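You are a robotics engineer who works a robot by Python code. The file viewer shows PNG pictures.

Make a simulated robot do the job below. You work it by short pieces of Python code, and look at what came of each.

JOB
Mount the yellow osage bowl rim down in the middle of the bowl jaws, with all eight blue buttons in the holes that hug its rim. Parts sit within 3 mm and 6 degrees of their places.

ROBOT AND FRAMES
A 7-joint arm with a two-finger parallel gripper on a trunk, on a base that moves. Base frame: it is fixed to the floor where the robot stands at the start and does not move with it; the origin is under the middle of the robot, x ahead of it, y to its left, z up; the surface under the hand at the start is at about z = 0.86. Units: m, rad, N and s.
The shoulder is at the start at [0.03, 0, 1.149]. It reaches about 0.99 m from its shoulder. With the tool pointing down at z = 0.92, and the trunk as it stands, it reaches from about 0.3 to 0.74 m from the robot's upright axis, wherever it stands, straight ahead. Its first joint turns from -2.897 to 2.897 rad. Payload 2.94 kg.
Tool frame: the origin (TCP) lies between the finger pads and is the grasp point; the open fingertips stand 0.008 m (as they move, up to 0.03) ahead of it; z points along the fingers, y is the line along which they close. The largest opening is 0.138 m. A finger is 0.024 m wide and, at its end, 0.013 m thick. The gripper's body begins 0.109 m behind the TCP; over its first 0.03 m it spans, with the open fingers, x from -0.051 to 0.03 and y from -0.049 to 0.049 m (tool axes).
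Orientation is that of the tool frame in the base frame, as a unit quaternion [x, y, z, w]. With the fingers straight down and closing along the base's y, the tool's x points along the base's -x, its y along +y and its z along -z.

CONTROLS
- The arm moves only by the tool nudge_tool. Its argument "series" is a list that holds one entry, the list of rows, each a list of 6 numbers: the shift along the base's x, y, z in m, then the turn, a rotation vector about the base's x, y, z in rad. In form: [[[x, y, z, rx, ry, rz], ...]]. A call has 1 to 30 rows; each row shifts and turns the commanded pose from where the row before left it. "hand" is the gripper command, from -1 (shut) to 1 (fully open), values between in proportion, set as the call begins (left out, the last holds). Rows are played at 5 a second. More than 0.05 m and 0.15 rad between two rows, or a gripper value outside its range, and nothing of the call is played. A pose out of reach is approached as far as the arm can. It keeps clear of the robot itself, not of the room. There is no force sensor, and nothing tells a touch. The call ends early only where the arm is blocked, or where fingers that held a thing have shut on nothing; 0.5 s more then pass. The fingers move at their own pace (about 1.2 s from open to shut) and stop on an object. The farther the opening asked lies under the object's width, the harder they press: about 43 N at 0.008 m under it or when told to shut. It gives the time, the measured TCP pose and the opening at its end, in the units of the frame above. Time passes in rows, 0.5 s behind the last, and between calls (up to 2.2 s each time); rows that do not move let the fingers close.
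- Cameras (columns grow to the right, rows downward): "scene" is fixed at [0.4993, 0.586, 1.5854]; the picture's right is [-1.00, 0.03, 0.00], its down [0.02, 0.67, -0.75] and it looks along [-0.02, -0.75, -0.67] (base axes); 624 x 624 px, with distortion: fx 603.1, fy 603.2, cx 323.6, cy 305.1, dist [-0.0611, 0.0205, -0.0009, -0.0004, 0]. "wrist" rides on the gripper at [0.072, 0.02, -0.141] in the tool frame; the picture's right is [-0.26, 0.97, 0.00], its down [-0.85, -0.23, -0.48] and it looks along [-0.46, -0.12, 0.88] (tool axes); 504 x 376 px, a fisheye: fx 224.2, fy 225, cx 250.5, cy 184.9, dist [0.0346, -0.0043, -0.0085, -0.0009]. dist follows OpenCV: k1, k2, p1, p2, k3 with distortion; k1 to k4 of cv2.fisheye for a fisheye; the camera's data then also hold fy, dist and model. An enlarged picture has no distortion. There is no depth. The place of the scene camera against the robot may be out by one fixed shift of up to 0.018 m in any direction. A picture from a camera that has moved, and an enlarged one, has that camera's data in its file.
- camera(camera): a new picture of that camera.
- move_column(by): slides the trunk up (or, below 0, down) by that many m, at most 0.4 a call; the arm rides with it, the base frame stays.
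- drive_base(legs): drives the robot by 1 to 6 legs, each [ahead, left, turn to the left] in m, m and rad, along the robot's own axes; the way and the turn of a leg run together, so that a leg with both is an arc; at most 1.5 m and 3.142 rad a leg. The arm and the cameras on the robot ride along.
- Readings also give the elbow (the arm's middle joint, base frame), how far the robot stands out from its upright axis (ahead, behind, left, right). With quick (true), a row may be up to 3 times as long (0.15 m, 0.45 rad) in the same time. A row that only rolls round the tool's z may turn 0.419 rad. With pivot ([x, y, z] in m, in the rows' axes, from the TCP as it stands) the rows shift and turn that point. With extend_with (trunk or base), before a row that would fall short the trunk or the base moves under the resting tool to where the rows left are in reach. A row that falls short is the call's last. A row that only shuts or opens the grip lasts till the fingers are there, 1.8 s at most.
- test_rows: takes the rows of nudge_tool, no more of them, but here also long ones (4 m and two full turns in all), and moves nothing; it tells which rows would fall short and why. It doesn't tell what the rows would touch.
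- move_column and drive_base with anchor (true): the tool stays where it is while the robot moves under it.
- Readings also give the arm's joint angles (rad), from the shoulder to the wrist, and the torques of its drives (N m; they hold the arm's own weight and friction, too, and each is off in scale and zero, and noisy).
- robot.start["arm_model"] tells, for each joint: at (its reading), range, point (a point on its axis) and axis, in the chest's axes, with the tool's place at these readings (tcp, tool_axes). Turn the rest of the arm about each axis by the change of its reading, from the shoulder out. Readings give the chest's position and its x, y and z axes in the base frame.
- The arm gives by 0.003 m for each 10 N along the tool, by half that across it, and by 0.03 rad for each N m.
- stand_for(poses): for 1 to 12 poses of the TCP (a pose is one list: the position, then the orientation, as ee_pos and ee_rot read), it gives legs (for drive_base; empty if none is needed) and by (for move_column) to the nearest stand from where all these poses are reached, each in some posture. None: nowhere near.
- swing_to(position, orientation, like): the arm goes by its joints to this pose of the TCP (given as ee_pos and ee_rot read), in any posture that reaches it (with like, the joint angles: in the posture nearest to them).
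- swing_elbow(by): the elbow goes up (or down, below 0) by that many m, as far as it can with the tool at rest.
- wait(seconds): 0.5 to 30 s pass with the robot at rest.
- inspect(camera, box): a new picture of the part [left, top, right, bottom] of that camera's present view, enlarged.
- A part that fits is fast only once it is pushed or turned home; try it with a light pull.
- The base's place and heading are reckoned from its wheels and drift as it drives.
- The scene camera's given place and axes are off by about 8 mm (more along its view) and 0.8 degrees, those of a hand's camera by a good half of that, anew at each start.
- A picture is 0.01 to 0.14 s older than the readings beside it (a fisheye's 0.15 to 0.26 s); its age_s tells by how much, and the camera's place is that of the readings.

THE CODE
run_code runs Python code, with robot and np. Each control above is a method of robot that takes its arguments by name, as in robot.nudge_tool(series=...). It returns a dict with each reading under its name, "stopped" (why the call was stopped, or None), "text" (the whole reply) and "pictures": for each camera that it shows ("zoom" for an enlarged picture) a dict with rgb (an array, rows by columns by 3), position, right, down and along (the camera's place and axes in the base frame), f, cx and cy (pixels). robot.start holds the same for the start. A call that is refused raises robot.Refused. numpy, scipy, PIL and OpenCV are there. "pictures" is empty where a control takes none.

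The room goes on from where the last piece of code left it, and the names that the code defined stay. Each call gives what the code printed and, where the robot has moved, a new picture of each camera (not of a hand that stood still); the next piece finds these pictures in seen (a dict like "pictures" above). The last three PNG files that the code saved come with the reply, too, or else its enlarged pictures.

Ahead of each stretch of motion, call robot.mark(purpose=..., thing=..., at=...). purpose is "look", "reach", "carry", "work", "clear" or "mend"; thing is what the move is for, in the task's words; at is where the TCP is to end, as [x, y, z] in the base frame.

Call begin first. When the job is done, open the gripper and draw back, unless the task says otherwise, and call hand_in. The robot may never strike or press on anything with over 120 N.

Request:
begin()

```text
The code runs in /workdir/runs/start0.
time: 0.0
ee_pos: [0.3633, 0.2333, 1.157]
ee_rot: [0.0, 1.0, 0.0, 0.0]
opening: 0.1382
joint angles: [-0.553, 0.084, 0.058, 1.803, -0.005, 1.255, 0.613]
joint torques: [-0.14, -9.61, 0.31, -8.15, -0.04, 0.01, -0.1]
elbow: [0.0812, 0.0359, 1.5037]
trunk travel left (down, up): [-0.369, 0.084]
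robot x, y, heading: [0.0028, -0.0014, -0.003]
stands out: [0.415, 0.283, 0.326, 0.283]
chest position: [0.0001, 0.0002, 1.1484]
chest axes: [[1.0, 0.0, 0.0], [0.0, 1.0, 0.0], [0.0, 0.0, 1.0]]
at 0 s; pictures: scene, wrist
```

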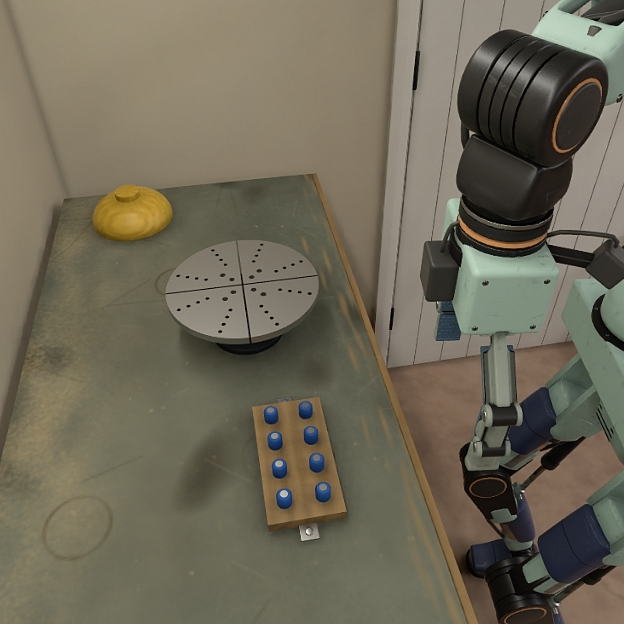

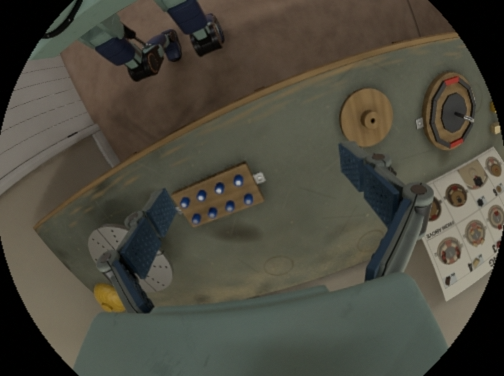

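```python
print(robot.start.keys())
print(robot.start["arm_model"])
for k,v in robot.start["pictures"].items():
    print(k,{a:b for a,b in v.items() if a!='rgb'})
r1=robot.inspect(camera="scene",box=[155,205,335,385])
r2=robot.inspect(camera="scene",box=[80,160,185,265])
r3=robot.inspect(camera="scene",box=[220,385,380,545])
print(r1['text'])
for k,v in r1["pictures"].items():
    print(k,v['rgb'].shape,{a:b for a,b in v.items() if a!='rgb'})
```

```text
dict_keys(['stopped', 'text', 'time', 'ee_pos', 'ee_rot', 'opening', 'joint angles', 'joint torques', 'elbow', 'trunk travel left (down, up)', 'robot x, y, heading', 'stands out', 'chest position', 'chest axes', 'pictures', 'arm_model'])
{'at': [-0.55397, 0.0836, 0.05812, 1.80258, -0.00506, 1.25559, 0.61331], 'range': [[-2.86234, 2.86234], [-1.46608, 2.05949], [-2.56563, 2.56563], [0.03491, 2.56563], [-2.86234, 2.86234], [-2.00713, 2.00713], [-3.00197, 3.00197]], 'point': [[0.03, 0.0, -0.14], [0.03, 0.0, 0.0], [0.0377, 0.0047, 0.1076], [0.0835, 0.0354, 0.3559], [0.1793, 0.1027, 0.3537], [0.3643, 0.2329, 0.2799], [0.3643, 0.2329, 0.2099]], 'axis': [[0.0, 0.0, -1.0], [-0.5261, 0.8504, 0.0], [0.071, 0.0439, 0.9965], [-0.5743, 0.8186, 0.0048], [0.7774, 0.5473, -0.31], [-0.5756, 0.8177, 0.0], [0.0001, 0.0001, -1.0]], 'slides': [False, False, False, False, False, False, False], 'tcp': [0.3643, 0.2329, 0.0079], 'tool_axes': [[-1.0, 0.0, -0.0001], [0.0, 1.0, 0.0001], [0.0001, 0.0001, -1.0]]}
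scene {'position': array([0.4993, 0.586 , 1.5854]), 'right': array([-0.9996,  0.0279,  0.    ]), 'down': array([ 0.0186,  0.6664, -0.7454]), 'along': array([-0.0208, -0.7451, -0.6666]), 'f': 603.1, 'cx': 323.6, 'cy': 305.1, 'fy': 603.2, 'dist': array([-0.0611,  0.0205, -0.0009, -0.0004,  0.    ]), 'model': 'radial', 'age_s': 0.126}
wrist {'position': array([0.2935, 0.2503, 1.2984]), 'right': array([ 2.612e-01,  9.653e-01, -5.000e-04]), 'down': array([ 0.8494, -0.2297,  0.475 ]), 'along': array([ 0.4585, -0.1245, -0.88  ]), 'f': 224.2, 'cx': 250.5, 'cy': 184.9, 'fy': 225.0, 'dist': array([ 0.0346, -0.0043, -0.0085, -0.0009]), 'model': 'fisheye', 'age_s': 0.251}
3.45 times; it has an f, cx and cy of its own
zoom (624, 624, 3) {'position': array([0.4993, 0.586 , 1.5854]), 'right': array([-0.9996,  0.0279,  0.    ]), 'down': array([ 0.0186,  0.6664, -0.7454]), 'along': array([-0.0208, -0.7451, -0.6666]), 'f': 2079.1, 'cx': 584.4, 'cy': 346.7, 'age_s': 0.126}
at 0 s; pictures: 002_zoom.png, 003_zoom.png, 004_zoom.png
```

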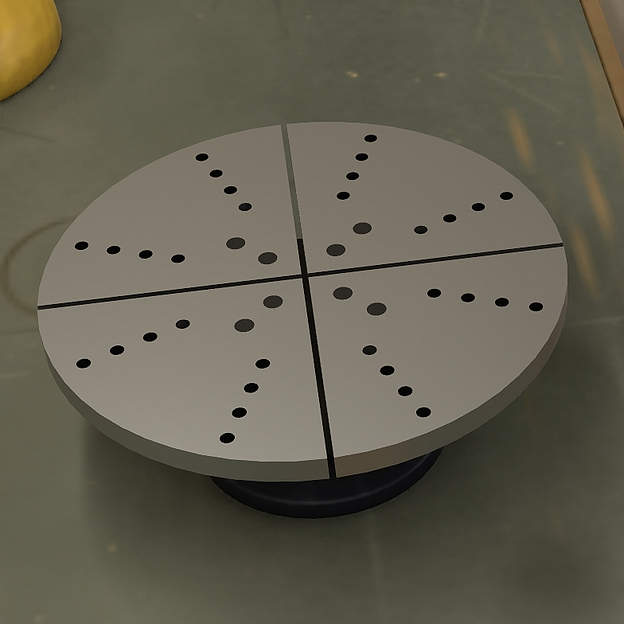

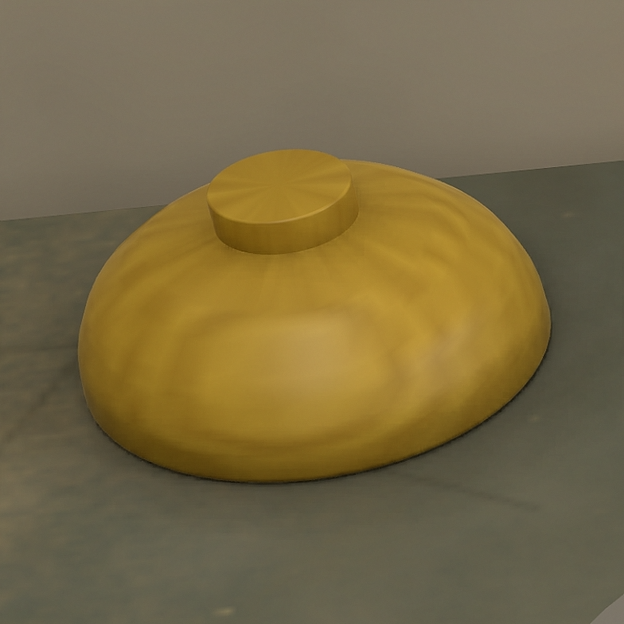

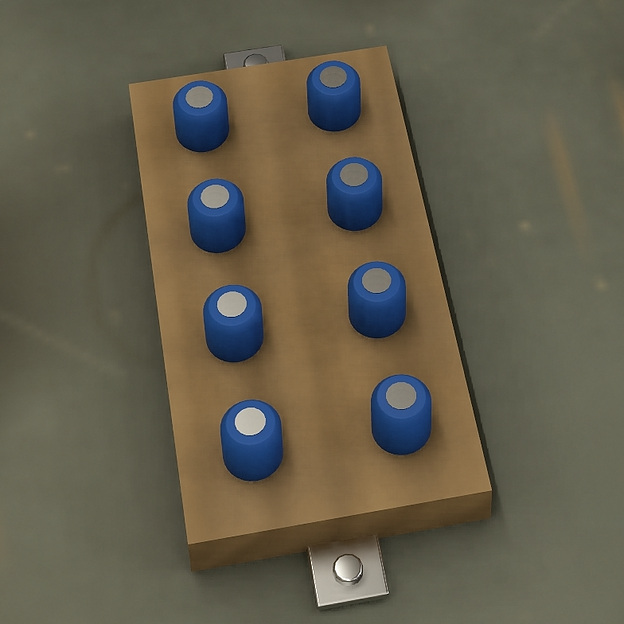

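```python
w1=robot.inspect(camera="wrist",box=[404,140,504,310])
w2=robot.inspect(camera="wrist",box=[325,55,504,185])
w3=robot.inspect(camera="wrist",box=[70,140,290,330])
for w in (w1,w2,w3):
  print(w['text'])
  for k,v in w["pictures"].items():
    print(k,v['rgb'].shape,{a:b for a,b in v.items() if a!='rgb'})
```

```text
0.52 times; it has an f, cx and cy of its own
zoom (504, 504, 3) {'position': array([0.2935, 0.2503, 1.2984]), 'right': array([ 2.612e-01,  9.653e-01, -5.000e-04]), 'down': array([ 0.8494, -0.2297,  0.475 ]), 'along': array([ 0.4585, -0.1245, -0.88  ]), 'f': 117.5, 'cx': 251.8, 'cy': 251.8, 'age_s': 0.251}
1.05 times; it has an f, cx and cy of its own
zoom (504, 504, 3) {'position': array([0.2935, 0.2503, 1.2984]), 'right': array([ 2.612e-01,  9.653e-01, -5.000e-04]), 'down': array([ 0.8494, -0.2297,  0.475 ]), 'along': array([ 0.4585, -0.1245, -0.88  ]), 'f': 235.0, 'cx': -0.0, 'cy': 503.7, 'age_s': 0.251}
1.55 times; it has an f, cx and cy of its own
zoom (504, 504, 3) {'position': array([0.2935, 0.2503, 1.2984]), 'right': array([ 2.612e-01,  9.653e-01, -5.000e-04]), 'down': array([ 0.8494, -0.2297,  0.475 ]), 'along': array([ 0.4585, -0.1245, -0.88  ]), 'f': 348.0, 'cx': 432.8, 'cy': 122.8, 'age_s': 0.251}
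at 0 s; pictures: 005_zoom.png, 006_zoom.png, 007_zoom.png
```

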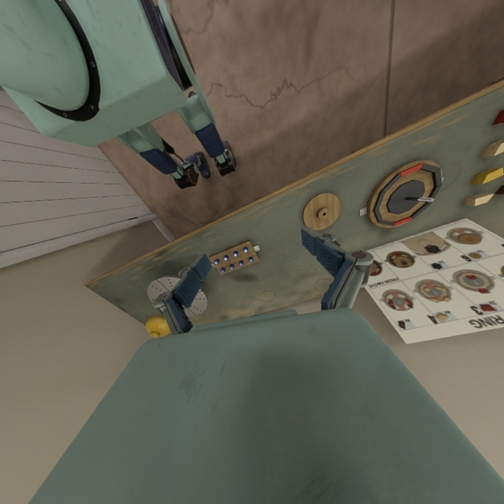

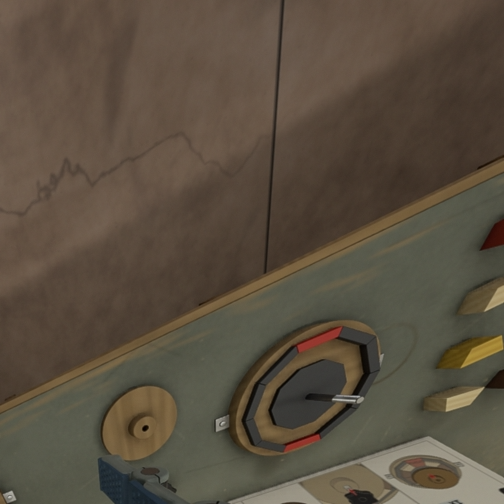

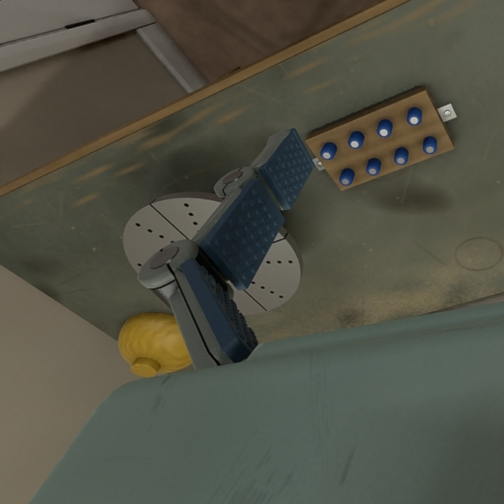

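```python
import cv2, pickle
from PIL import Image
from scipy.spatial.transform import Rotation as Rot
from scipy.optimize import least_squares
np.set_printoptions(precision=4,suppress=True,linewidth=150)
def Rm(p): return np.array([p['right'],p['down'],p['along']])
def ray(p,uv):
    uv=np.atleast_2d(np.array(uv,float))
    K=np.array([[p['f'],0,p['cx']],[0,p.get('fy',p['f']),p['cy']],[0,0,1]])
    if p.get('model')=='fisheye': n=cv2.fisheye.undistortPoints(uv[:,None],K,np.array(p['dist']))[:,0]
    elif p.get('model')=='radial': n=cv2.undistortPoints(uv[:,None],K,np.array(p['dist']))[:,0]
    else: n=(uv-[p['cx'],p['cy']])/p['f']
    d=np.c_[n,np.ones(len(n))]@Rm(p)
    return d/np.linalg.norm(d,axis=1)[:,None]
def onz(p,uv,z):
    d=ray(p,uv); return p['position']+d*((z-p['position'][2])/d[:,2])[:,None]
def proj(p,X):
    X=np.atleast_2d(np.array(X,float)); c=(X-p['position'])@Rm(p).T
    K=np.array([[p['f'],0,p['cx']],[0,p.get('fy',p['f']),p['cy']],[0,0,1]])
    if p.get('model')=='fisheye': return cv2.fisheye.projectPoints(c[:,None],np.zeros(3),np.zeros(3),K,np.array(p['dist']))[0][:,0]
    if p.get('model')=='radial': return cv2.projectPoints(c[:,None],np.zeros(3),np.zeros(3),K,np.array(p['dist']))[0][:,0]
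    return c[:,:2]/c[:,2:]*p['f']+[p['cx'],p['cy']]
def tri(obs):
    A=np.zeros((3,3));b=np.zeros(3)
    for p,uv in obs:
        d=ray(p,uv)[0];M=np.eye(3)-np.outer(d,d);A+=M;b+=M@p['position']
    X=np.linalg.solve(A,b)
    return X,[np.linalg.norm(np.cross(X-p['position'],ray(p,uv)[0])) for p,uv in obs]
def Z(cam,box):
    r=robot.inspect(camera=cam,box=[int(round(b)) for b in box]); return r['pictures']['zoom']
def save(a,n): Image.fromarray(a).save(n)
sJ=r1['pictures']['zoom'];sB=r2['pictures']['zoom'];sR=r3['pictures']['zoom']
wR0=Z('wrist',[175,155,265,232]); wJ0=Z('wrist',[85,215,180,300]); wB0=Z('wrist',[88,275,130,317])
print(wR0['f'],wJ0['f'],wB0['f'])
```

```text
1202.3 752.7 1313.0
at 0 s; pictures: 008_zoom.png, 009_zoom.png, 010_zoom.png
```

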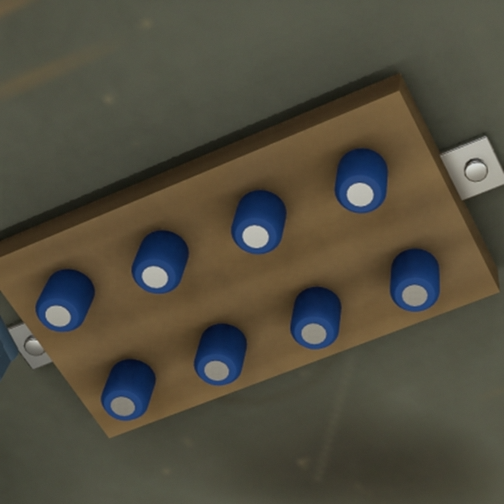

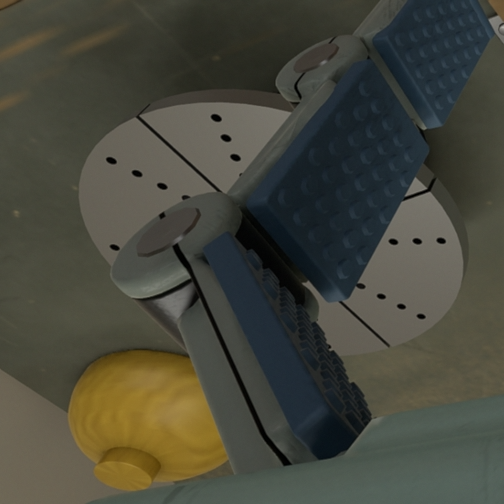

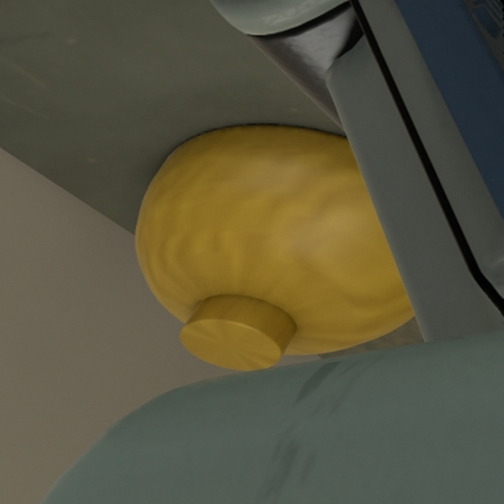

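```python
from scipy import ndimage as ndi
def tops(p,amin=40):
    a=p['rgb'].astype(float)
    blue=(a[...,2]-a[...,0]>20)
    blue=ndi.binary_opening(blue,iterations=1)
    h=ndi.binary_fill_holes(blue)&~blue
    l,n=ndi.label(h);out=[]
    for i in range(1,n+1):
        m=l==i
        if m.sum()>amin:
            y,x=np.nonzero(m);out.append((x.mean(),y.mean(),m.sum()))
    return np.array(out)
def holes(p,amin=15,amax=3000,frac=0.5,bgs=31):
    g=p['rgb'].astype(np.float32).mean(2)
    bg=cv2.medianBlur(g.astype(np.uint8),bgs).astype(float)
    m=(g<frac*bg)&(bg>50)
    l,n=ndi.label(m);out=[]
    for i,s in enumerate(ndi.find_objects(l)):
        mm=l[s]==i+1
        if amin<mm.sum()<amax:
            y,x=np.nonzero(mm)
            ev=np.linalg.eigvalsh(np.cov(x,y))
            if ev[0]<=0: continue
            fill=mm.sum()/(4*np.pi*np.sqrt(ev.prod()))
            if ev[1]/ev[0]<8 and fill>0.9:
                out.append((x.mean()+s[1].start,y.mean()+s[0].start,mm.sum(),4*np.sqrt(ev[1]),g[s][mm].mean()))
    return np.array(out)
tS=tops(sR);tW=tops(wR0);print(tS);print(tW)
hS=holes(sJ);print(hS,len(hS)); hW=holes(wJ0);print(hW)
```

```text
[[332.6874  76.4535 419.    ]
 [198.8028  96.6009 426.    ]
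 [353.6303 174.292  476.    ]
 [214.4451 196.065  492.    ]
 [376.1884 280.1978 536.    ]
 [231.4174 303.853  551.    ]
 [400.6964 395.3393 616.    ]
 [249.7783 421.0503 636.    ]]
[[359.6887 194.1279 469.    ]
 [255.1477 236.1727 440.    ]
 [154.4709 276.6141 412.    ]
 [414.4095 294.9447 398.    ]
 [ 57.5518 315.5363 386.    ]
 [313.4339 333.2619 378.    ]
 [216.1775 370.1239 355.    ]
 [122.3116 405.7715 337.    ]]
[[370.2877 137.9863  73.      12.7881   8.1233]
 [361.2432 156.5946  74.      12.7137   8.4054]
 [201.5    156.9306  72.      12.7638   6.8611]
 [215.6081 173.      74.      12.8205   6.8739]
 [352.038  175.6203  79.      13.1588   7.6414]
 [230.075  189.575   80.      13.1652   7.5375]
 [342.6875 195.2375  80.      13.2783   7.8417]
 [506.1013 195.4937  79.      12.7726   6.2194]
 [244.825  206.6     80.      12.8396  16.3   ]
 [477.8272 206.5556  81.      13.1556   5.1029]
 [449.1294 217.7412  85.      13.3597   8.3569]
 [361.8343 227.9527 169.      19.0497  36.3392]
 [420.2963 229.3827  81.      12.9704  15.9918]
 [235.1988 242.9357 171.      19.2068  37.1267]
 [ 81.092  245.2989  87.      13.5901   6.4598]
 [335.4    249.4457 175.      18.7827  36.8362]
 [113.0706 249.4706  85.      13.4589   4.2471]
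 [145.1739 253.913   92.      13.9348   9.5036]
 [267.2655 257.7006 177.      19.1188  37.2919]
 [177.6067 258.382   89.      13.7948   8.5468]
 [342.367  292.734  188.      19.4764  37.7447]
 [433.6842 292.6947  95.      14.132    6.8982]
 [467.4271 297.2396  96.      14.2004   8.2743]
 [272.5503 301.3915 189.      19.6639  38.3898]
 [501.5938 301.7604  96.      14.1822   7.6146]
 [535.6211 306.4     95.      14.132    7.1158]
 [376.0789 308.5105 190.      19.4722  36.8544]
 [243.805  324.935  200.      19.8863  39.1783]
 [182.3367 323.7449  98.      14.4177  15.4728]
 [149.68   336.67   100.      14.5366   8.3767]
 [116.5429 349.6857 105.      14.7436   7.7175]
 [369.1058 349.7404 104.      14.0772  18.891 ]
 [ 83.1509 363.0377 106.      14.9309   7.456 ]
 [262.4434 363.2358 106.      14.3312   7.8019]
 [386.7477 370.028  107.      14.5224   5.4019]
 [250.7027 387.4054 111.      14.7217   8.006 ]
 [404.7156 390.6697 109.      14.1779   6.9419]
 [423.114  411.7544 114.      15.0441   7.2632]
 [238.9474 412.1754 114.      15.06     7.0614]
 [226.8051 437.5678 118.      15.1562   6.4633]] 40
[[294.8947 102.7895  19.       8.3402  23.6842]
 [215.9153 117.4915  59.      10.965   13.209 ]
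 [225.5455 137.8364  55.      10.7624  13.5758]
 [234.9245 157.1698  53.      10.6778  13.8491]
 [110.9273 160.1636  55.      11.2684  15.1394]
 [136.5098 173.1569  51.      10.7657  14.6275]
 [161.6458 185.75    48.      10.6672  13.8542]
 [161.7308 215.1923  26.       6.8629  14.6667]
 [416.8293 240.7317  41.       9.2903  15.252 ]
 [440.7317 240.4146  41.       8.9387  14.7073]
 [392.9524 241.381   42.       9.5736  15.9365]
 [114.1026 247.0256  39.       9.8674  14.0513]
 [360.4118 285.8235  34.       9.1492  21.0882]
 [380.9444 296.0556  36.       9.233   16.1481]
 [400.9444 306.0556  36.       9.233   16.9722]
 [420.5    316.      32.       8.1252  14.8958]]
at 0 s; pictures: none, as the robot has not moved
```

```python
pairs=[(0,4),(2,2),(4,1),(6,0),(1,7),(3,6),(5,5),(7,3)]
B0=[]
for a,b in pairs:
    X,e=tri([(sR,tS[a,:2]),(wR0,tW[b,:2])]);B0.append(X);print(X,np.array(e))
B0=np.array(B0)
print(np.linalg.norm(np.diff(B0,axis=0),axis=1), np.linalg.norm(B0[:4]-B0[4:],axis=1))
hh=hS[hS[:,2]<150]
for z in (0.9,0.92,0.94):
    P=onz(sJ,hh[:,:2],z);c=P.mean(0);r=np.linalg.norm(P-c,axis=1);print(z,c,np.sort(r).reshape(4,8).mean(1),np.sort(r).reshape(4,8).std(1))
ang=np.degrees(np.arctan2(P[:,1]-c[1],P[:,0]-c[0]));print(np.sort(ang).reshape(8,4))
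Pw=onz(wJ0,hW[:,:2],0.93);Ps=onz(sJ,hh[:,:2],0.93)
print(Pw); print(Ps)
print(tri([(sB,(280,186)),(wB0,(232,343))]))
```

```text
[0.5097 0.0416 0.9061] [0.0016 0.0016]
[0.5026 0.0852 0.9059] [0.0011 0.0011]
[0.4956 0.1287 0.9054] [0.0005 0.0005]
[0.4886 0.1722 0.9047] [0. 0.]
[0.5592 0.0481 0.9038] [0.0018 0.0018]
[0.5521 0.0919 0.9036] [0.0013 0.0013]
[0.5451 0.1357 0.9033] [0.0008 0.0008]
[0.5381 0.1795 0.9027] [0.0003 0.0003]
[0.0442 0.0441 0.0441 0.1428 0.0444 0.0443 0.0443] [0.05 0.05 0.05 0.05]
0.9 [ 0.6203 -0.2392  0.9   ] [0.0686 0.0864 0.1041 0.1218] [0.     0.     0.     0.0001]
0.92 [ 0.6168 -0.2151  0.92  ] [0.0666 0.0839 0.1011 0.1183] [0.     0.     0.     0.0001]
0.94 [ 0.6132 -0.191   0.94  ] [0.0646 0.0814 0.0981 0.1147] [0.     0.     0.     0.0001]
[[-148.2485 -148.2086 -148.1968 -148.1032]
 [-103.2948 -103.259  -103.2309 -103.2233]
 [ -58.315   -58.3074  -58.2933  -58.2601]
 [ -13.2474  -13.1947  -13.1903  -13.1156]
 [  31.7657   31.8078   31.8132   31.8283]
 [  76.7126   76.7429   76.7445   76.7748]
 [ 121.7108  121.7163  121.724   121.7379]
 [ 166.7758  166.7767  166.7837  166.8091]]
[[ 0.5231 -0.1083  0.93  ]
 [ 0.5207 -0.1634  0.93  ]
 [ 0.5374 -0.1675  0.93  ]
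 [ 0.5539 -0.1713  0.93  ]
 [ 0.5349 -0.252   0.93  ]
 [ 0.5494 -0.2431  0.93  ]
 [ 0.5638 -0.234   0.93  ]
 [ 0.5883 -0.2514  0.93  ]
 [ 0.6578 -0.0925  0.93  ]
 [ 0.6619 -0.076   0.93  ]
 [ 0.654  -0.1092  0.93  ]
 [ 0.6074 -0.3041  0.93  ]
 [ 0.6909 -0.1552  0.93  ]
 [ 0.7053 -0.1462  0.93  ]
 [ 0.7196 -0.1372  0.93  ]
 [ 0.7341 -0.1283  0.93  ]]
[[ 0.5882 -0.3165  0.93  ]
 [ 0.5922 -0.3     0.93  ]
 [ 0.6762 -0.3021  0.93  ]
 [ 0.6674 -0.2878  0.93  ]
 [ 0.5961 -0.2836  0.93  ]
 [ 0.6584 -0.2734  0.93  ]
 [ 0.6    -0.267   0.93  ]
 [ 0.5159 -0.2644  0.93  ]
 [ 0.6495 -0.2589  0.93  ]
 [ 0.5303 -0.2556  0.93  ]
 [ 0.5448 -0.2468  0.93  ]
 [ 0.5592 -0.2377  0.93  ]
 [ 0.7284 -0.2297  0.93  ]
 [ 0.7119 -0.2259  0.93  ]
 [ 0.6954 -0.2219  0.93  ]
 [ 0.6789 -0.218   0.93  ]
 [ 0.5511 -0.1881  0.93  ]
 [ 0.5346 -0.1842  0.93  ]
 [ 0.5181 -0.1804  0.93  ]
 [ 0.5016 -0.1765  0.93  ]
 [ 0.6708 -0.1684  0.93  ]
 [ 0.6853 -0.1595  0.93  ]
 [ 0.6997 -0.1506  0.93  ]
 [ 0.5805 -0.1473  0.93  ]
 [ 0.7141 -0.1417  0.93  ]
 [ 0.63   -0.1392  0.93  ]
 [ 0.5716 -0.1328  0.93  ]
 [ 0.634  -0.1226  0.93  ]
 [ 0.5627 -0.1184  0.93  ]
 [ 0.5538 -0.1041  0.93  ]
 [ 0.6378 -0.1061  0.93  ]
 [ 0.6417 -0.0896  0.93  ]]
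(array([ 0.8805, -0.5119,  0.9256]), [np.float64(0.005971513136036673), np.float64(0.005971513136036447)])
at 0 s; pictures: none, as the robot has not moved
```

```python
a=sB['rgb'].astype(float)
yel=((a[...,0]-a[...,2])/(a[...,0]+a[...,2]+1)>0.45)
yel=ndi.binary_fill_holes(ndi.binary_opening(yel,iterations=1))
l,n=ndi.label(yel);yel=l==l[350,300]
cs,_=cv2.findContours(yel.astype(np.uint8),cv2.RETR_EXTERNAL,cv2.CHAIN_APPROX_NONE);cB=cs[0][:,0].astype(float)
def circ(P):
    A=np.c_[2*P[:,:2],np.ones(len(P))];s=np.linalg.lstsq(A,(P[:,:2]**2).sum(1),rcond=None)[0];r=np.sqrt(s[2]+s[0]**2+s[1]**2)
    return s[:2],r,np.std(np.linalg.norm(P[:,:2]-s[:2],axis=1))
low=cB[cB[:,1]>425-(cB[:,0]-100)*(425-360)/440]
for z in (0.85,0.86,0.87): print(z,circ(onz(sB,low,z)))
foot=np.array([(207,195),(215,176),(240,159),(290,149),(330,156),(351,175),(345,196),(320,212),(270,223),(230,218),(212,207)],float)
for z in (0.91,0.92,0.93,0.94): print(z,circ(onz(sB,foot,z)))
im=sB['rgb'].copy()
for q in cB.astype(int): im[q[1],q[0]]=(255,0,0)
for q in foot.astype(int): cv2.circle(im,tuple(q),1,(0,0,255),-1)
save(im,'b.png')
zb=Z('scene',[255,455,345,545]);save(zb['rgb'],'c.png')
zf=Z('scene',[100,170,152,222]);save(zf['rgb'],'d.png')
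```

```text
0.85 (array([ 0.8854, -0.5307]), np.float64(0.08331665794816774), np.float64(0.00036590752033762797))
0.86 (array([ 0.8801, -0.5155]), np.float64(0.08218371454391535), np.float64(0.00036093189455114707))
0.87 (array([ 0.8749, -0.5003]), np.float64(0.08105077113967629), np.float64(0.00035595626876466584))
0.91 (array([ 0.8915, -0.5498]), np.float64(0.02607811750605671), np.float64(0.00054105794290637))
0.92 (array([ 0.8857, -0.533 ]), np.float64(0.025692003832571135), np.float64(0.0005330470168935903))
0.93 (array([ 0.8799, -0.5162]), np.float64(0.025305890159113196), np.float64(0.0005250360908806384))
0.94 (array([ 0.8741, -0.4993]), np.float64(0.02491977648564184), np.float64(0.0005170251648678765))
at 0 s; pictures: b.png, c.png, d.png
```

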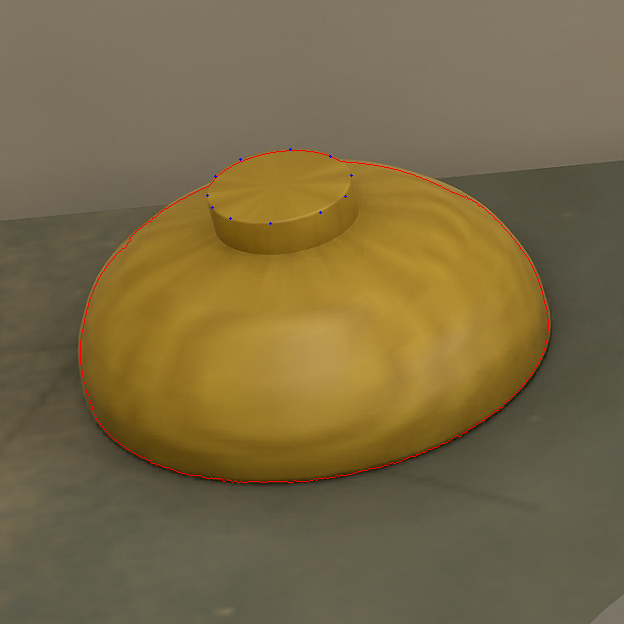

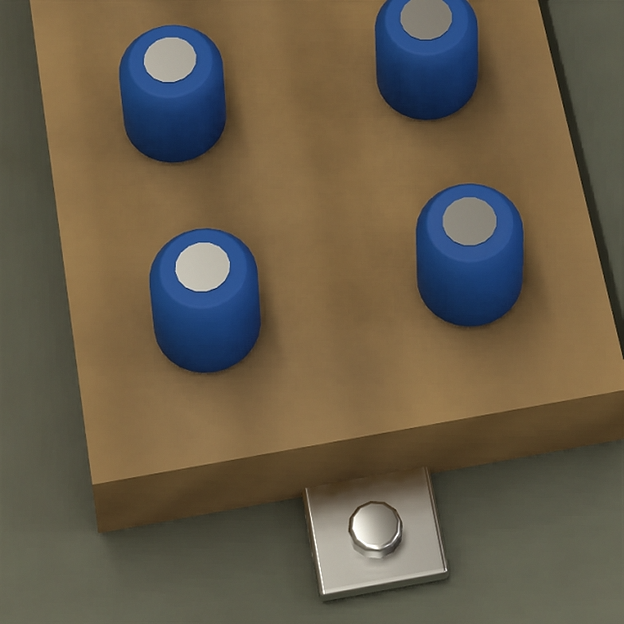

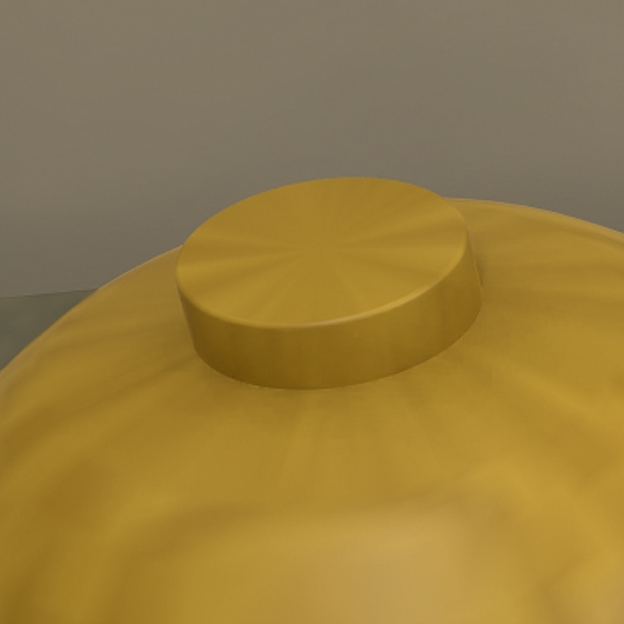

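```python
S0=robot.start['pictures']['scene'];W0=robot.start['pictures']['wrist']
print('edge',onz(S0,[(317,175),(388,375),(478,620)],0.86))
print('back',onz(S0,[(64,200),(0,455),(190,186)],0.86))
def Q(yaw,tilt=None):
    R=Rot.from_euler('z',yaw)*Rot.from_quat([0,1,0,0])
    return R
def pose(p,yaw): return list(map(float,p))+list(map(float,Q(yaw).as_quat()))
for P in ([pose([0.88,-0.515,0.925],0)],
          [pose([0.88,-0.515,0.925],0),pose([0.88,-0.515,1.06],0)],
          [pose([0.88,-0.515,0.925],0),pose([0.88,-0.515,1.06],0),pose([0.54,0.18,0.89],0),pose([0.52,-0.19,0.95],0)],
          [pose([0.712,-0.226,0.95],0),pose([0.712,-0.226,1.0],0),pose([0.54,0.18,0.89],0)]):
    print(robot.stand_for(poses=P)['text'])
print(zb['f'])
save(Z('scene',[340,330,624,624])['rgb'],'a.png')
save(Z('wrist',[60,0,300,170])['rgb'],'b.png')
```

```text
edge [[ 0.4794 -0.6905  0.86  ]
 [ 0.3783 -0.0542  0.86  ]
 [ 0.3137  0.3252  0.86  ]]
back [[ 1.0566 -0.5992  0.86  ]
 [ 0.9492  0.0848  0.86  ]
 [ 0.7761 -0.6493  0.86  ]]
legs: [[0.45, -0.3, 0.0], [0.0, 0.0, 0.262]]
by: -0.3
legs: [[0.225, -0.45, 0.0]]
by: 0.0
legs: [[0.45, -0.3, 0.0], [0.0, 0.0, 0.262]]
by: -0.3
legs: [[0.15, -0.075, 0.0]]
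by: 0.0
4092.5
at 0 s; pictures: scene, wrist, a.png, b.png
```

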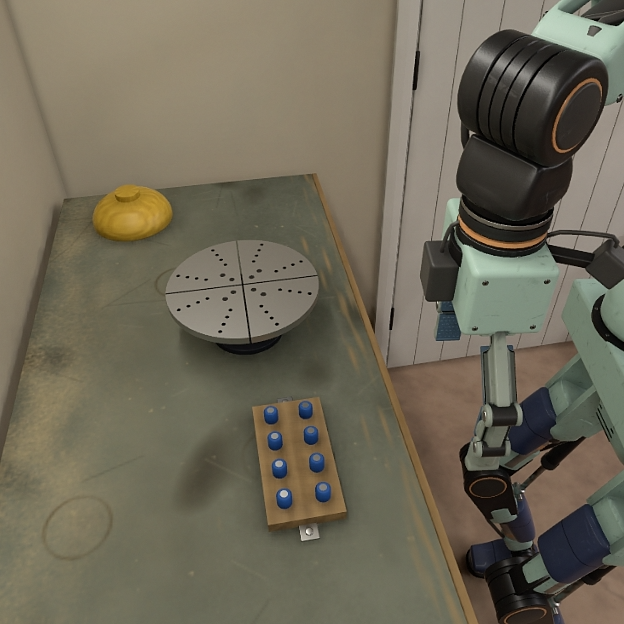

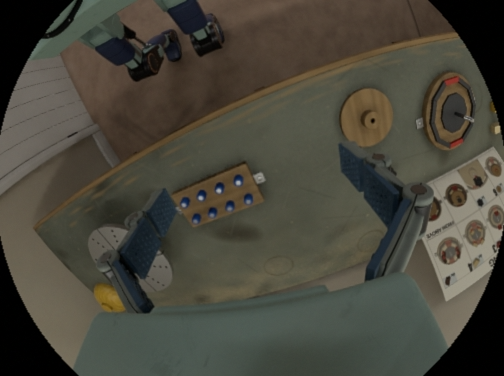

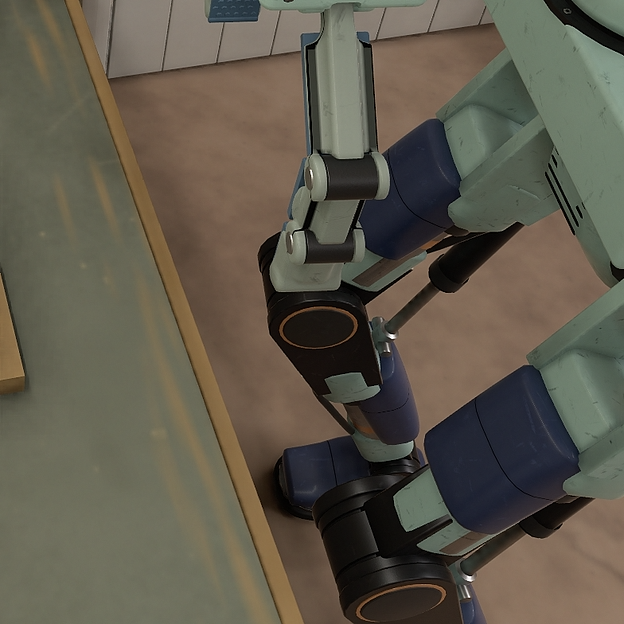

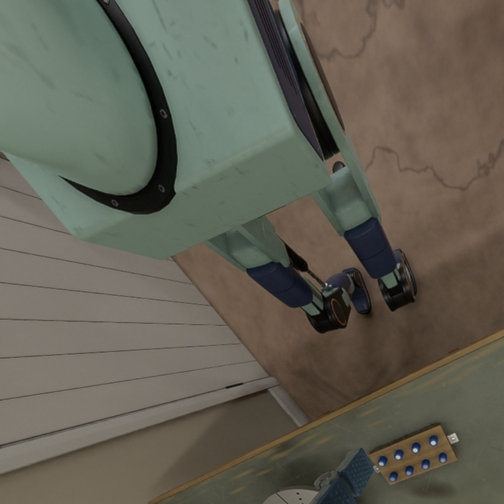

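```python
print('door',onz(S0,[(390,367),(570,342)],0.0))
robot.mark(purpose="reach",thing="blue buttons in their rack",at=[0.385,0.146,1.157])
r=robot.drive_base(legs=[[0.045,-0.145,0.163]])
print(r['text'])
```

```text
door [[ 0.2238 -0.8507  0.    ]
 [-0.4625 -0.9538  0.    ]]
time: 2.0
ee_pos: [0.379, 0.1469, 1.1565]
ee_rot: [-0.083, 0.997, -0.001, 0.0]
opening: 0.1382
joint angles: [-0.553, 0.084, 0.058, 1.803, -0.005, 1.255, 0.613]
joint torques: [-0.08, -9.39, 0.48, -7.87, -0.12, 0.13, -0.04]
elbow: [0.1343, -0.0947, 1.5036]
trunk travel left (down, up): [-0.369, 0.084]
robot x, y, heading: [0.0579, -0.1442, 0.167]
stands out: [0.415, 0.283, 0.326, 0.283]
chest position: [0.058, -0.1425, 1.1496]
chest axes: [[0.9861, 0.166, -0.0001], [-0.166, 0.9861, -0.0003], [0.0, 0.0003, 1.0]]
at 2 s; pictures: scene, wrist
```

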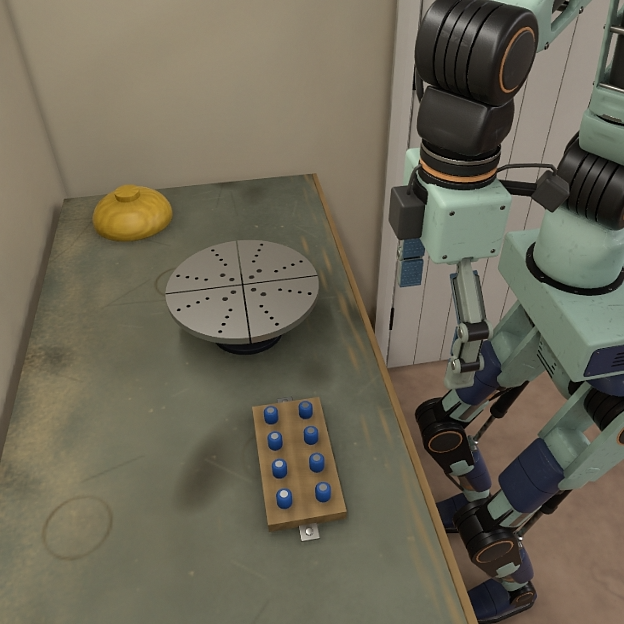

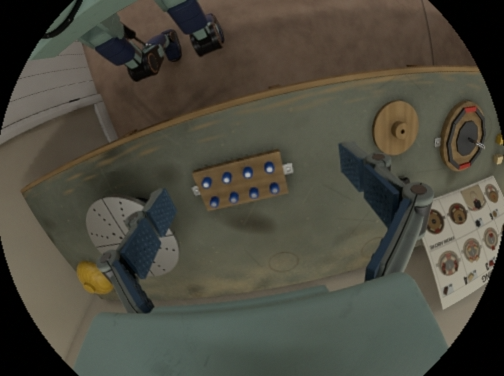

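```python
print({a:b for a,b in seen['scene'].items() if a!='rgb'})
print({a:b for a,b in seen['wrist'].items() if a!='rgb'})
R0=Rot.from_quat([0,1,0,0]).as_matrix()
print('cam in tool start',R0.T@(W0['position']-np.array(robot.start['ee_pos'])),'\n',Rm(W0)@R0)
R1=Rot.from_quat(r['ee_rot']).as_matrix()
print('cam in tool now',R1.T@(seen['wrist']['position']-np.array(r['ee_pos'])),'\n',Rm(seen['wrist'])@R1)
print(r['ee_rot'],r['ee_pos'])
wR1=Z('wrist',[188,135,295,225]); wJ1=Z('wrist',[82,190,185,285])
print(wR1['f'],wJ1['f'])
sG=Z('scene',[380,220,540,400])
```

```text
{'position': array([0.4993, 0.586 , 1.5854]), 'right': array([-0.9996,  0.0279,  0.    ]), 'down': array([ 0.0186,  0.6664, -0.7454]), 'along': array([-0.0208, -0.7451, -0.6666]), 'f': 603.1, 'cx': 323.6, 'cy': 305.1, 'fy': 603.2, 'dist': array([-0.0611,  0.0205, -0.0009, -0.0004,  0.    ]), 'model': 'radial', 'age_s': 0.12}
{'position': array([0.3046, 0.1531, 1.2992]), 'right': array([ 0.0986,  0.9952, -0.0004]), 'down': array([ 0.875 , -0.0865,  0.4763]), 'along': array([ 0.4739, -0.0474, -0.8792]), 'f': 224.2, 'cx': 250.5, 'cy': 184.9, 'fy': 225.0, 'dist': array([ 0.0346, -0.0043, -0.0085, -0.0009]), 'model': 'fisheye', 'age_s': 0.245}
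cam in tool start [ 0.0698  0.017  -0.1414] 
 [[-0.2612  0.9653  0.0005]
 [-0.8494 -0.2297 -0.475 ]
 [-0.4585 -0.1245  0.88  ]]
cam in tool now [ 0.0724  0.0181 -0.1427] 
 [[-0.2618  0.9652 -0.0016]
 [-0.8486 -0.2309 -0.476 ]
 [-0.4597 -0.1234  0.8794]]
[-0.083, 0.997, -0.001, 0.0] [0.379, 0.1469, 1.1565]
1021.6 727.3
at 2 s; pictures: 022_zoom.png, 023_zoom.png, 024_zoom.png
```

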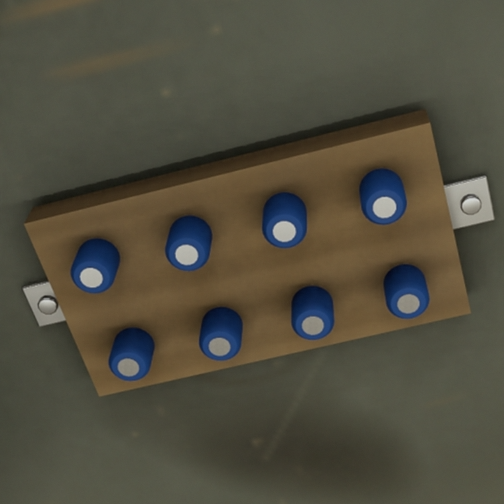

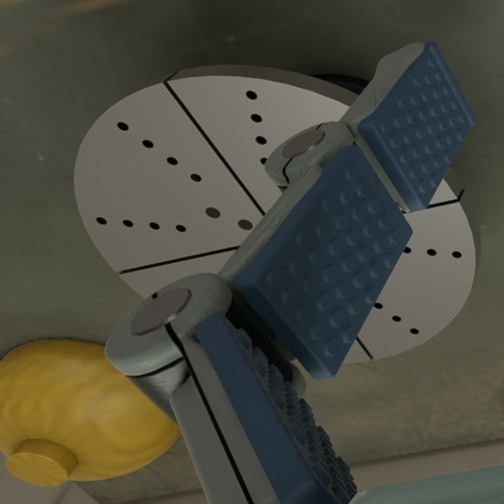

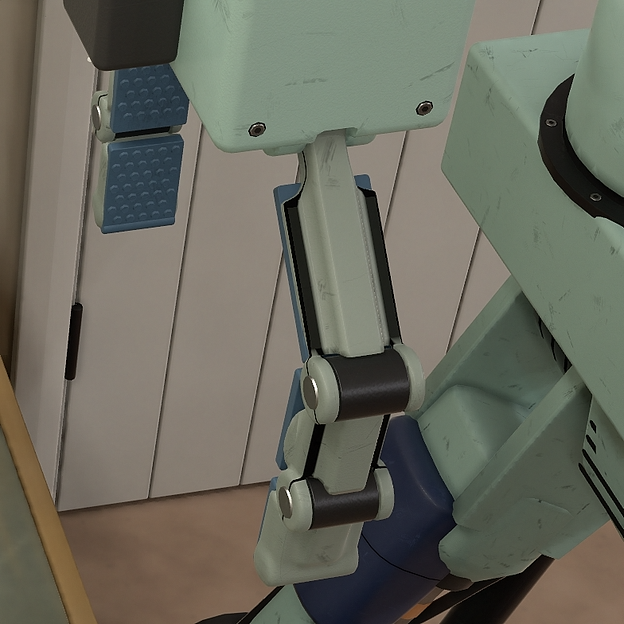

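```python
cmd={'p':np.array(r['ee_pos']),'yaw':0.167}
LOG=[]
def prof(n,a=0.3):
    t=(np.arange(n)+0.5)/n; v=np.minimum(1,np.minimum(t,1-t)/a); v=np.sin(v*np.pi/2); return np.r_[0,np.cumsum(v)]/v.sum()
def path(pts,rad=0.03):
    pts=[np.array(p,float) for p in pts];out=[pts[0]]
    for a,b,c in zip(pts,pts[1:],pts[2:]):
        la,lc=np.linalg.norm(b-a),np.linalg.norm(c-b);ra=min(rad,la*0.5);rc=min(rad,lc*0.5)
        s=b+(a-b)/la*ra;e=b+(c-b)/lc*rc
        out+=[(1-u)**2*s+2*u*(1-u)*b+u*u*e for u in np.linspace(0,1,12)]
    out.append(pts[-1]);return np.array(out)
def mkrows(wps,yaw=None,step=0.035,nmin=2,rad=0.03,yspan=(0,1)):
    P=path([cmd['p']]+list(wps),rad);s=np.r_[0,np.cumsum(np.linalg.norm(np.diff(P,axis=0),axis=1))]
    dy=0 if yaw is None else yaw-cmd['yaw']
    for n in range(nmin,31):
        u=prof(n);X=np.array([np.interp(u*s[-1],s,P[:,k]) for k in range(3)]).T
        Y=dy*np.clip((u-yspan[0])/(yspan[1]-yspan[0]),0,1)
        if np.linalg.norm(np.diff(X,axis=0),axis=1).max()<=step and np.abs(np.diff(Y)).max()<=0.14: break
    return np.c_[np.diff(X,axis=0),np.zeros((n,2)),np.diff(Y)]
def play(rows,hand=None):
    global last
    rows=np.array(rows,float);kw={} if hand is None else {'hand':float(hand)}
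    last=robot.nudge_tool(series=[rows.tolist()],**kw)
    cmd['p']=cmd['p']+rows[:,:3].sum(0);cmd['yaw']+=rows[:,5].sum()
    LOG.append((cmd['p'].copy(),cmd['yaw'],{k:v for k,v in last.items() if k!='pictures'}))
    print('t',last['time'],'cmd',cmd['p'],'ee',np.array(last['ee_pos']),last['ee_rot'],'open',last['opening'],'stopped',last['stopped'],'tq',last['joint torques'])
    if last['stopped']: print(last['text'])
    return last
def go(wps,yaw=None,hand=None,**k): return play(mkrows(wps,yaw,**k),hand)
def H(op): return op/0.138*2-1
YW=0.16-np.pi/2
rows=mkrows([[0.509,0.042,0.99]],YW)
print(robot.test_rows(series=[rows.tolist()])['text'])
robot.mark(purpose="reach",thing="first blue button",at=[0.509,0.042,0.99])
play(rows,H(0.038));print(last['text'],last['pictures'].keys())
```

```text
every row is in reach
t 5.3 cmd [0.509 0.042 0.99 ] ee [0.5093 0.0423 0.9896] [0.649, 0.761, 0.001, 0.0] open 0.0387 stopped None tq [-0.67, -14.13, -0.8, -6.2, -0.11, -0.13, 0.01]
time: 5.3
ee_pos: [0.5093, 0.0423, 0.9896]
ee_rot: [0.649, 0.761, 0.001, 0.0]
opening: 0.0387
joint angles: [-0.429, 0.412, -0.232, 1.888, 0.12, 0.853, 1.714]
joint torques: [-0.67, -14.13, -0.8, -6.2, -0.11, -0.13, 0.01]
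elbow: [0.234, -0.0462, 1.4652]
joints allow a turn about the tool's z of: [2.094, -5.76]
trunk travel left (down, up): [-0.369, 0.084]
robot x, y, heading: [0.058, -0.1445, 0.167]
stands out: [0.523, 0.283, 0.283, 0.283]
chest position: [0.0578, -0.1436, 1.1488]
chest axes: [[0.9861, 0.1661, 0.0], [-0.1661, 0.9861, 0.0], [0.0, 0.0, 1.0]] dict_keys([])
at 5 s; pictures: scene, wrist
```

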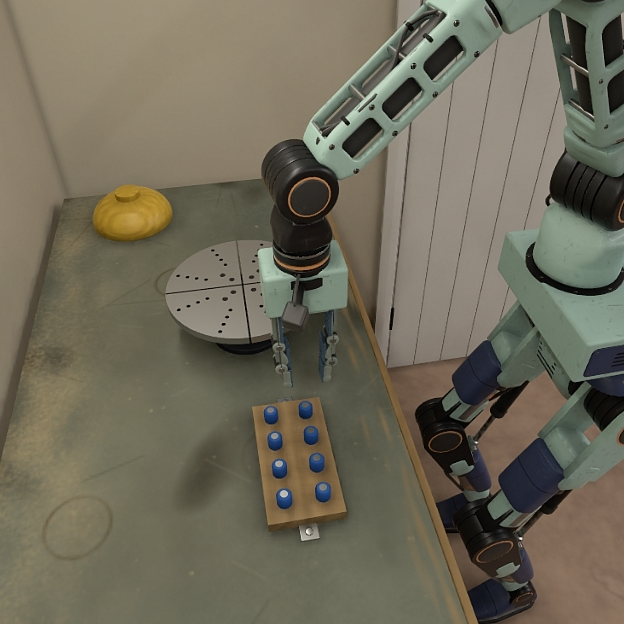

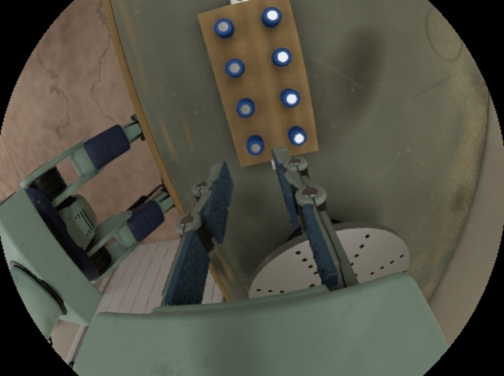

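```python
W2=seen['wrist'];print({a:b for a,b in W2.items() if a!='rgb'})
R2=Rot.from_quat(last['ee_rot']).as_matrix()
print('cam in tool now',R2.T@(W2['position']-np.array(last['ee_pos'])),'\n',Rm(W2)@R2)
wR2=Z('wrist',[175,0,345,170]); wJ2=Z('wrist',[245,190,415,330])
wF2=Z('wrist',[180,125,330,275]); sF2=Z('scene',[258,310,358,410])
print(wR2['position'],wJ2['position'])
save(wJ2['rgb'],'a.png');save(cv2.resize(wF2['rgb'],None,fx=2,fy=2,interpolation=cv2.INTER_CUBIC),'b.png');save(sF2['rgb'],'c.png')
```

```text
{'position': array([0.5176, 0.1143, 1.1313]), 'right': array([ 0.9943, -0.106 ,  0.001 ]), 'down': array([-0.0938, -0.8746,  0.4757]), 'along': array([-0.0495, -0.4731, -0.8797]), 'f': 224.2, 'cx': 250.5, 'cy': 184.9, 'fy': 225.0, 'dist': array([ 0.0346, -0.0043, -0.0085, -0.0009]), 'model': 'fisheye', 'age_s': 0.254}
cam in tool now [ 0.07    0.0198 -0.1416] 
 [[-0.2616  0.9651  0.0001]
 [-0.8482 -0.23   -0.4772]
 [-0.4605 -0.1249  0.8789]]
[0.5176 0.1143 1.1313] [0.5176 0.1143 1.1313]
at 5 s; pictures: a.png, b.png, c.png
```

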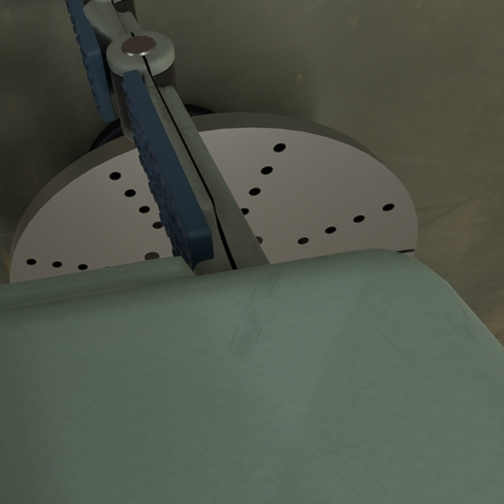

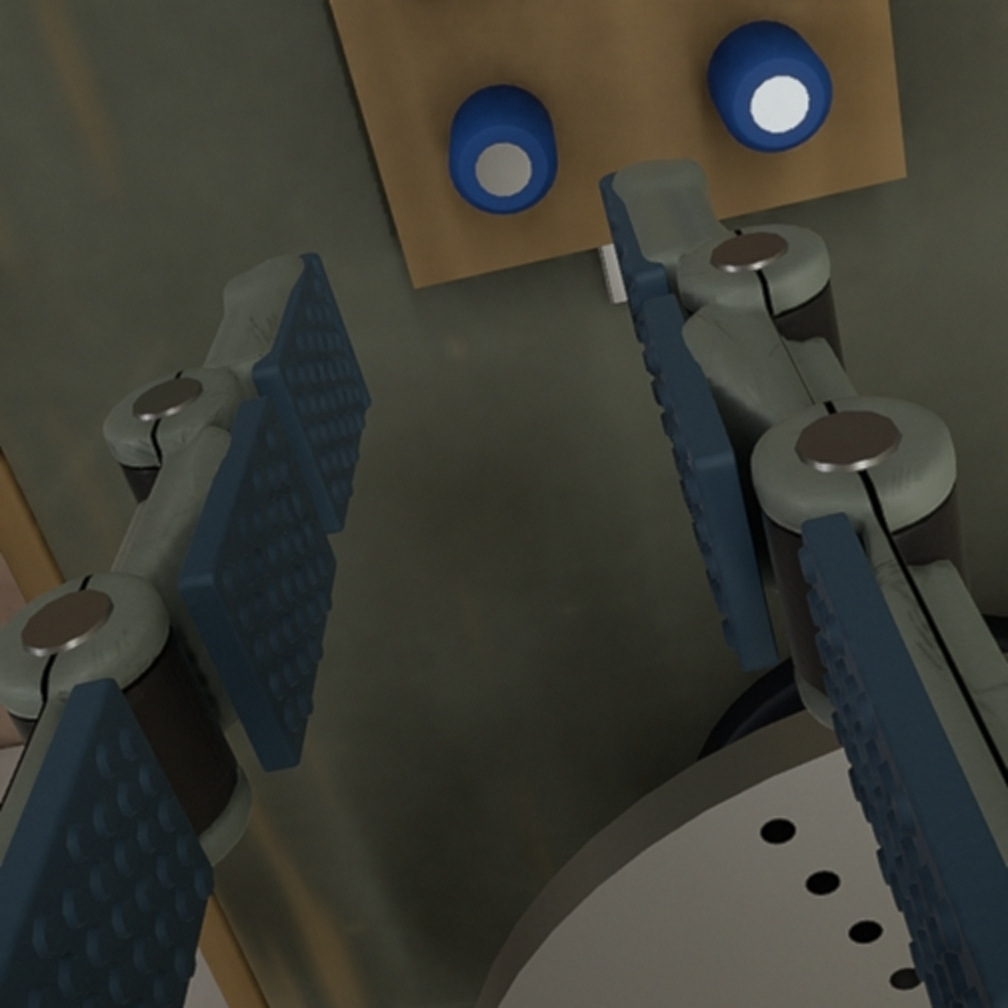

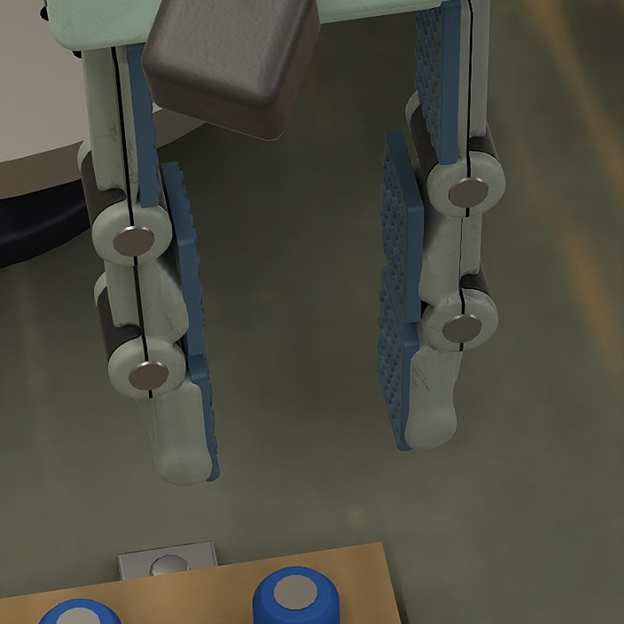

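```python
# nominal camera in tool (mean of readings)
Rtc=Rot.from_matrix([(Rm(W0)@R0).T,(Rm(wR1)@R1).T,(Rm(W2)@R2).T]).mean().as_matrix(); ttc=np.array([0.0707,0.0183,-0.1419])
def nrm(p,uv): return (np.atleast_2d(np.array(uv,float))[:,:2]-[p['cx'],p['cy']])/p['f']
def plate_pts(q):
    x,y,z,phi,r0,dr=q
    return np.array([[x+(r0+j*dr)*np.cos(phi+i*np.pi/4),y+(r0+j*dr)*np.sin(phi+i*np.pi/4),z] for i in range(8) for j in range(4)])
def rack_pts(q):
    x,y,z,phi,dn,dt=q;n=np.array([np.cos(phi),np.sin(phi),0]);t=np.array([-n[1],n[0],0])
    return np.array([np.array([x,y,z])+n*dn*(i-0.5)+t*dt*(j-1.5) for i in range(2) for j in range(4)])
PL=np.array([0.615,-0.203,0.93,np.radians(31.76),0.0656,0.017]);RK=np.r_[B0.mean(0),0.16,0.05,0.044]
def assoc(p,det,X,tol=0.007,shift=(0,0)):
    if len(det)==0: return []
    P=onz(p,det[:,:2],X[0,2])[:,:2]+shift
    D=np.linalg.norm(P[:,None]-X[None,:,:2],axis=2);j=D.argmin(1);ok=D.min(1)<tol
    return [(int(j[i]),nrm(p,det[i])[0],p['f'],P[i]-X[j[i],:2]) for i in range(len(det)) if ok[i]]
for nme,p in (('R0',wR0),('R1',wR1),('R2',wR2),('S',sR)):
    a=assoc(p,tops(p),rack_pts(RK),0.02);print(nme,len(a),np.mean([k[3] for k in a],0))
for nme,p in (('J0',wJ0),('J1',wJ1),('J2',wJ2)):
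    h=holes(p);print(nme);print(np.c_[h[:,:2],onz(p,h[:,:2],0.94)[:,:2]])
```

```text
R0 8 [-0.0008  0.0008]
R1 8 [-0.001   0.0007]
R2 8 [ 0.0057 -0.0077]
S 8 [ 0.0004 -0.0011]
J0
[[294.8947 102.7895   0.5169  -0.0986]
 [215.9153 117.4915   0.5146  -0.1522]
 [225.5455 137.8364   0.5308  -0.1561]
 [234.9245 157.1698   0.5468  -0.1599]
 [110.9273 160.1636   0.5283  -0.2383]
 [136.5098 173.1569   0.5424  -0.2297]
 [161.6458 185.75     0.5565  -0.2209]
 [161.7308 215.1923   0.5803  -0.2378]
 [416.8293 240.7317   0.6479  -0.0832]
 [440.7317 240.4146   0.6519  -0.0671]
 [392.9524 241.381    0.6442  -0.0994]
 [114.1026 247.0256   0.5989  -0.2891]
 [360.4118 285.8235   0.6801  -0.1442]
 [380.9444 296.0556   0.6941  -0.1354]
 [400.9444 306.0556   0.7081  -0.1267]
 [420.5    316.       0.7221  -0.118 ]]
J1
[[250.9041  94.7123   0.5143  -0.1475]
 [255.8657 117.6716   0.5305  -0.1512]
 [122.2462 125.7692   0.5283  -0.2341]
 [260.6452 139.7742   0.5467  -0.1549]
 [147.4154 143.4769   0.5426  -0.2253]
 [171.7705 160.4754   0.5567  -0.2164]
 [263.2727 160.4848   0.5623  -0.1597]
 [195.5789 177.1754   0.5709  -0.2075]
 [212.5047 212.4206   0.6001  -0.2095]
 [100.9231 220.25     0.5994  -0.2852]
 [127.5472 222.9623   0.6034  -0.269 ]
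 [244.8384 224.2323   0.612   -0.1927]
 [154.0408 225.449    0.6072  -0.2527]
 [180.5    228.       0.6111  -0.2363]
 [407.0909 249.7576   0.6448  -0.0935]
 [431.1667 251.875    0.6482  -0.078 ]
 [456.2955 254.3636   0.6521  -0.0618]
 [154.4348 295.4348   0.6698  -0.283 ]
 [377.825  305.4      0.6949  -0.1304]
 [395.973  318.1351   0.7089  -0.1217]
 [414.     331.       0.7233  -0.1129]]
J2
[[279.3375 147.1875   0.6441  -0.0761]
 [266.3973 169.9041   0.6397  -0.0926]
 [114.6528 175.4861   0.5545  -0.0878]
 [254.1618 191.3088   0.6352  -0.1091]
 [129.7937 192.7302   0.5633  -0.1026]
 [387.9322 206.9153   0.7163  -0.131 ]
 [144.1017 209.0847   0.572   -0.1173]
 [244.6667 210.6111   0.6318  -0.1251]
 [358.6667 218.3684   0.7014  -0.1394]
 [156.9167 224.8958   0.5802  -0.1321]
 [330.1455 229.7091   0.6865  -0.148 ]
 [259.3478 239.2609   0.6444  -0.1524]
 [302.6923 240.4231   0.6716  -0.1564]
 [151.0641 255.4744   0.5776  -0.1609]
 [ 30.9111 261.4667   0.5006  -0.1586]
 [ 56.6739 264.1957   0.517   -0.1631]
 [ 82.3478 266.587    0.5335  -0.1674]]
at 5 s; pictures: none, as the robot has not moved
```

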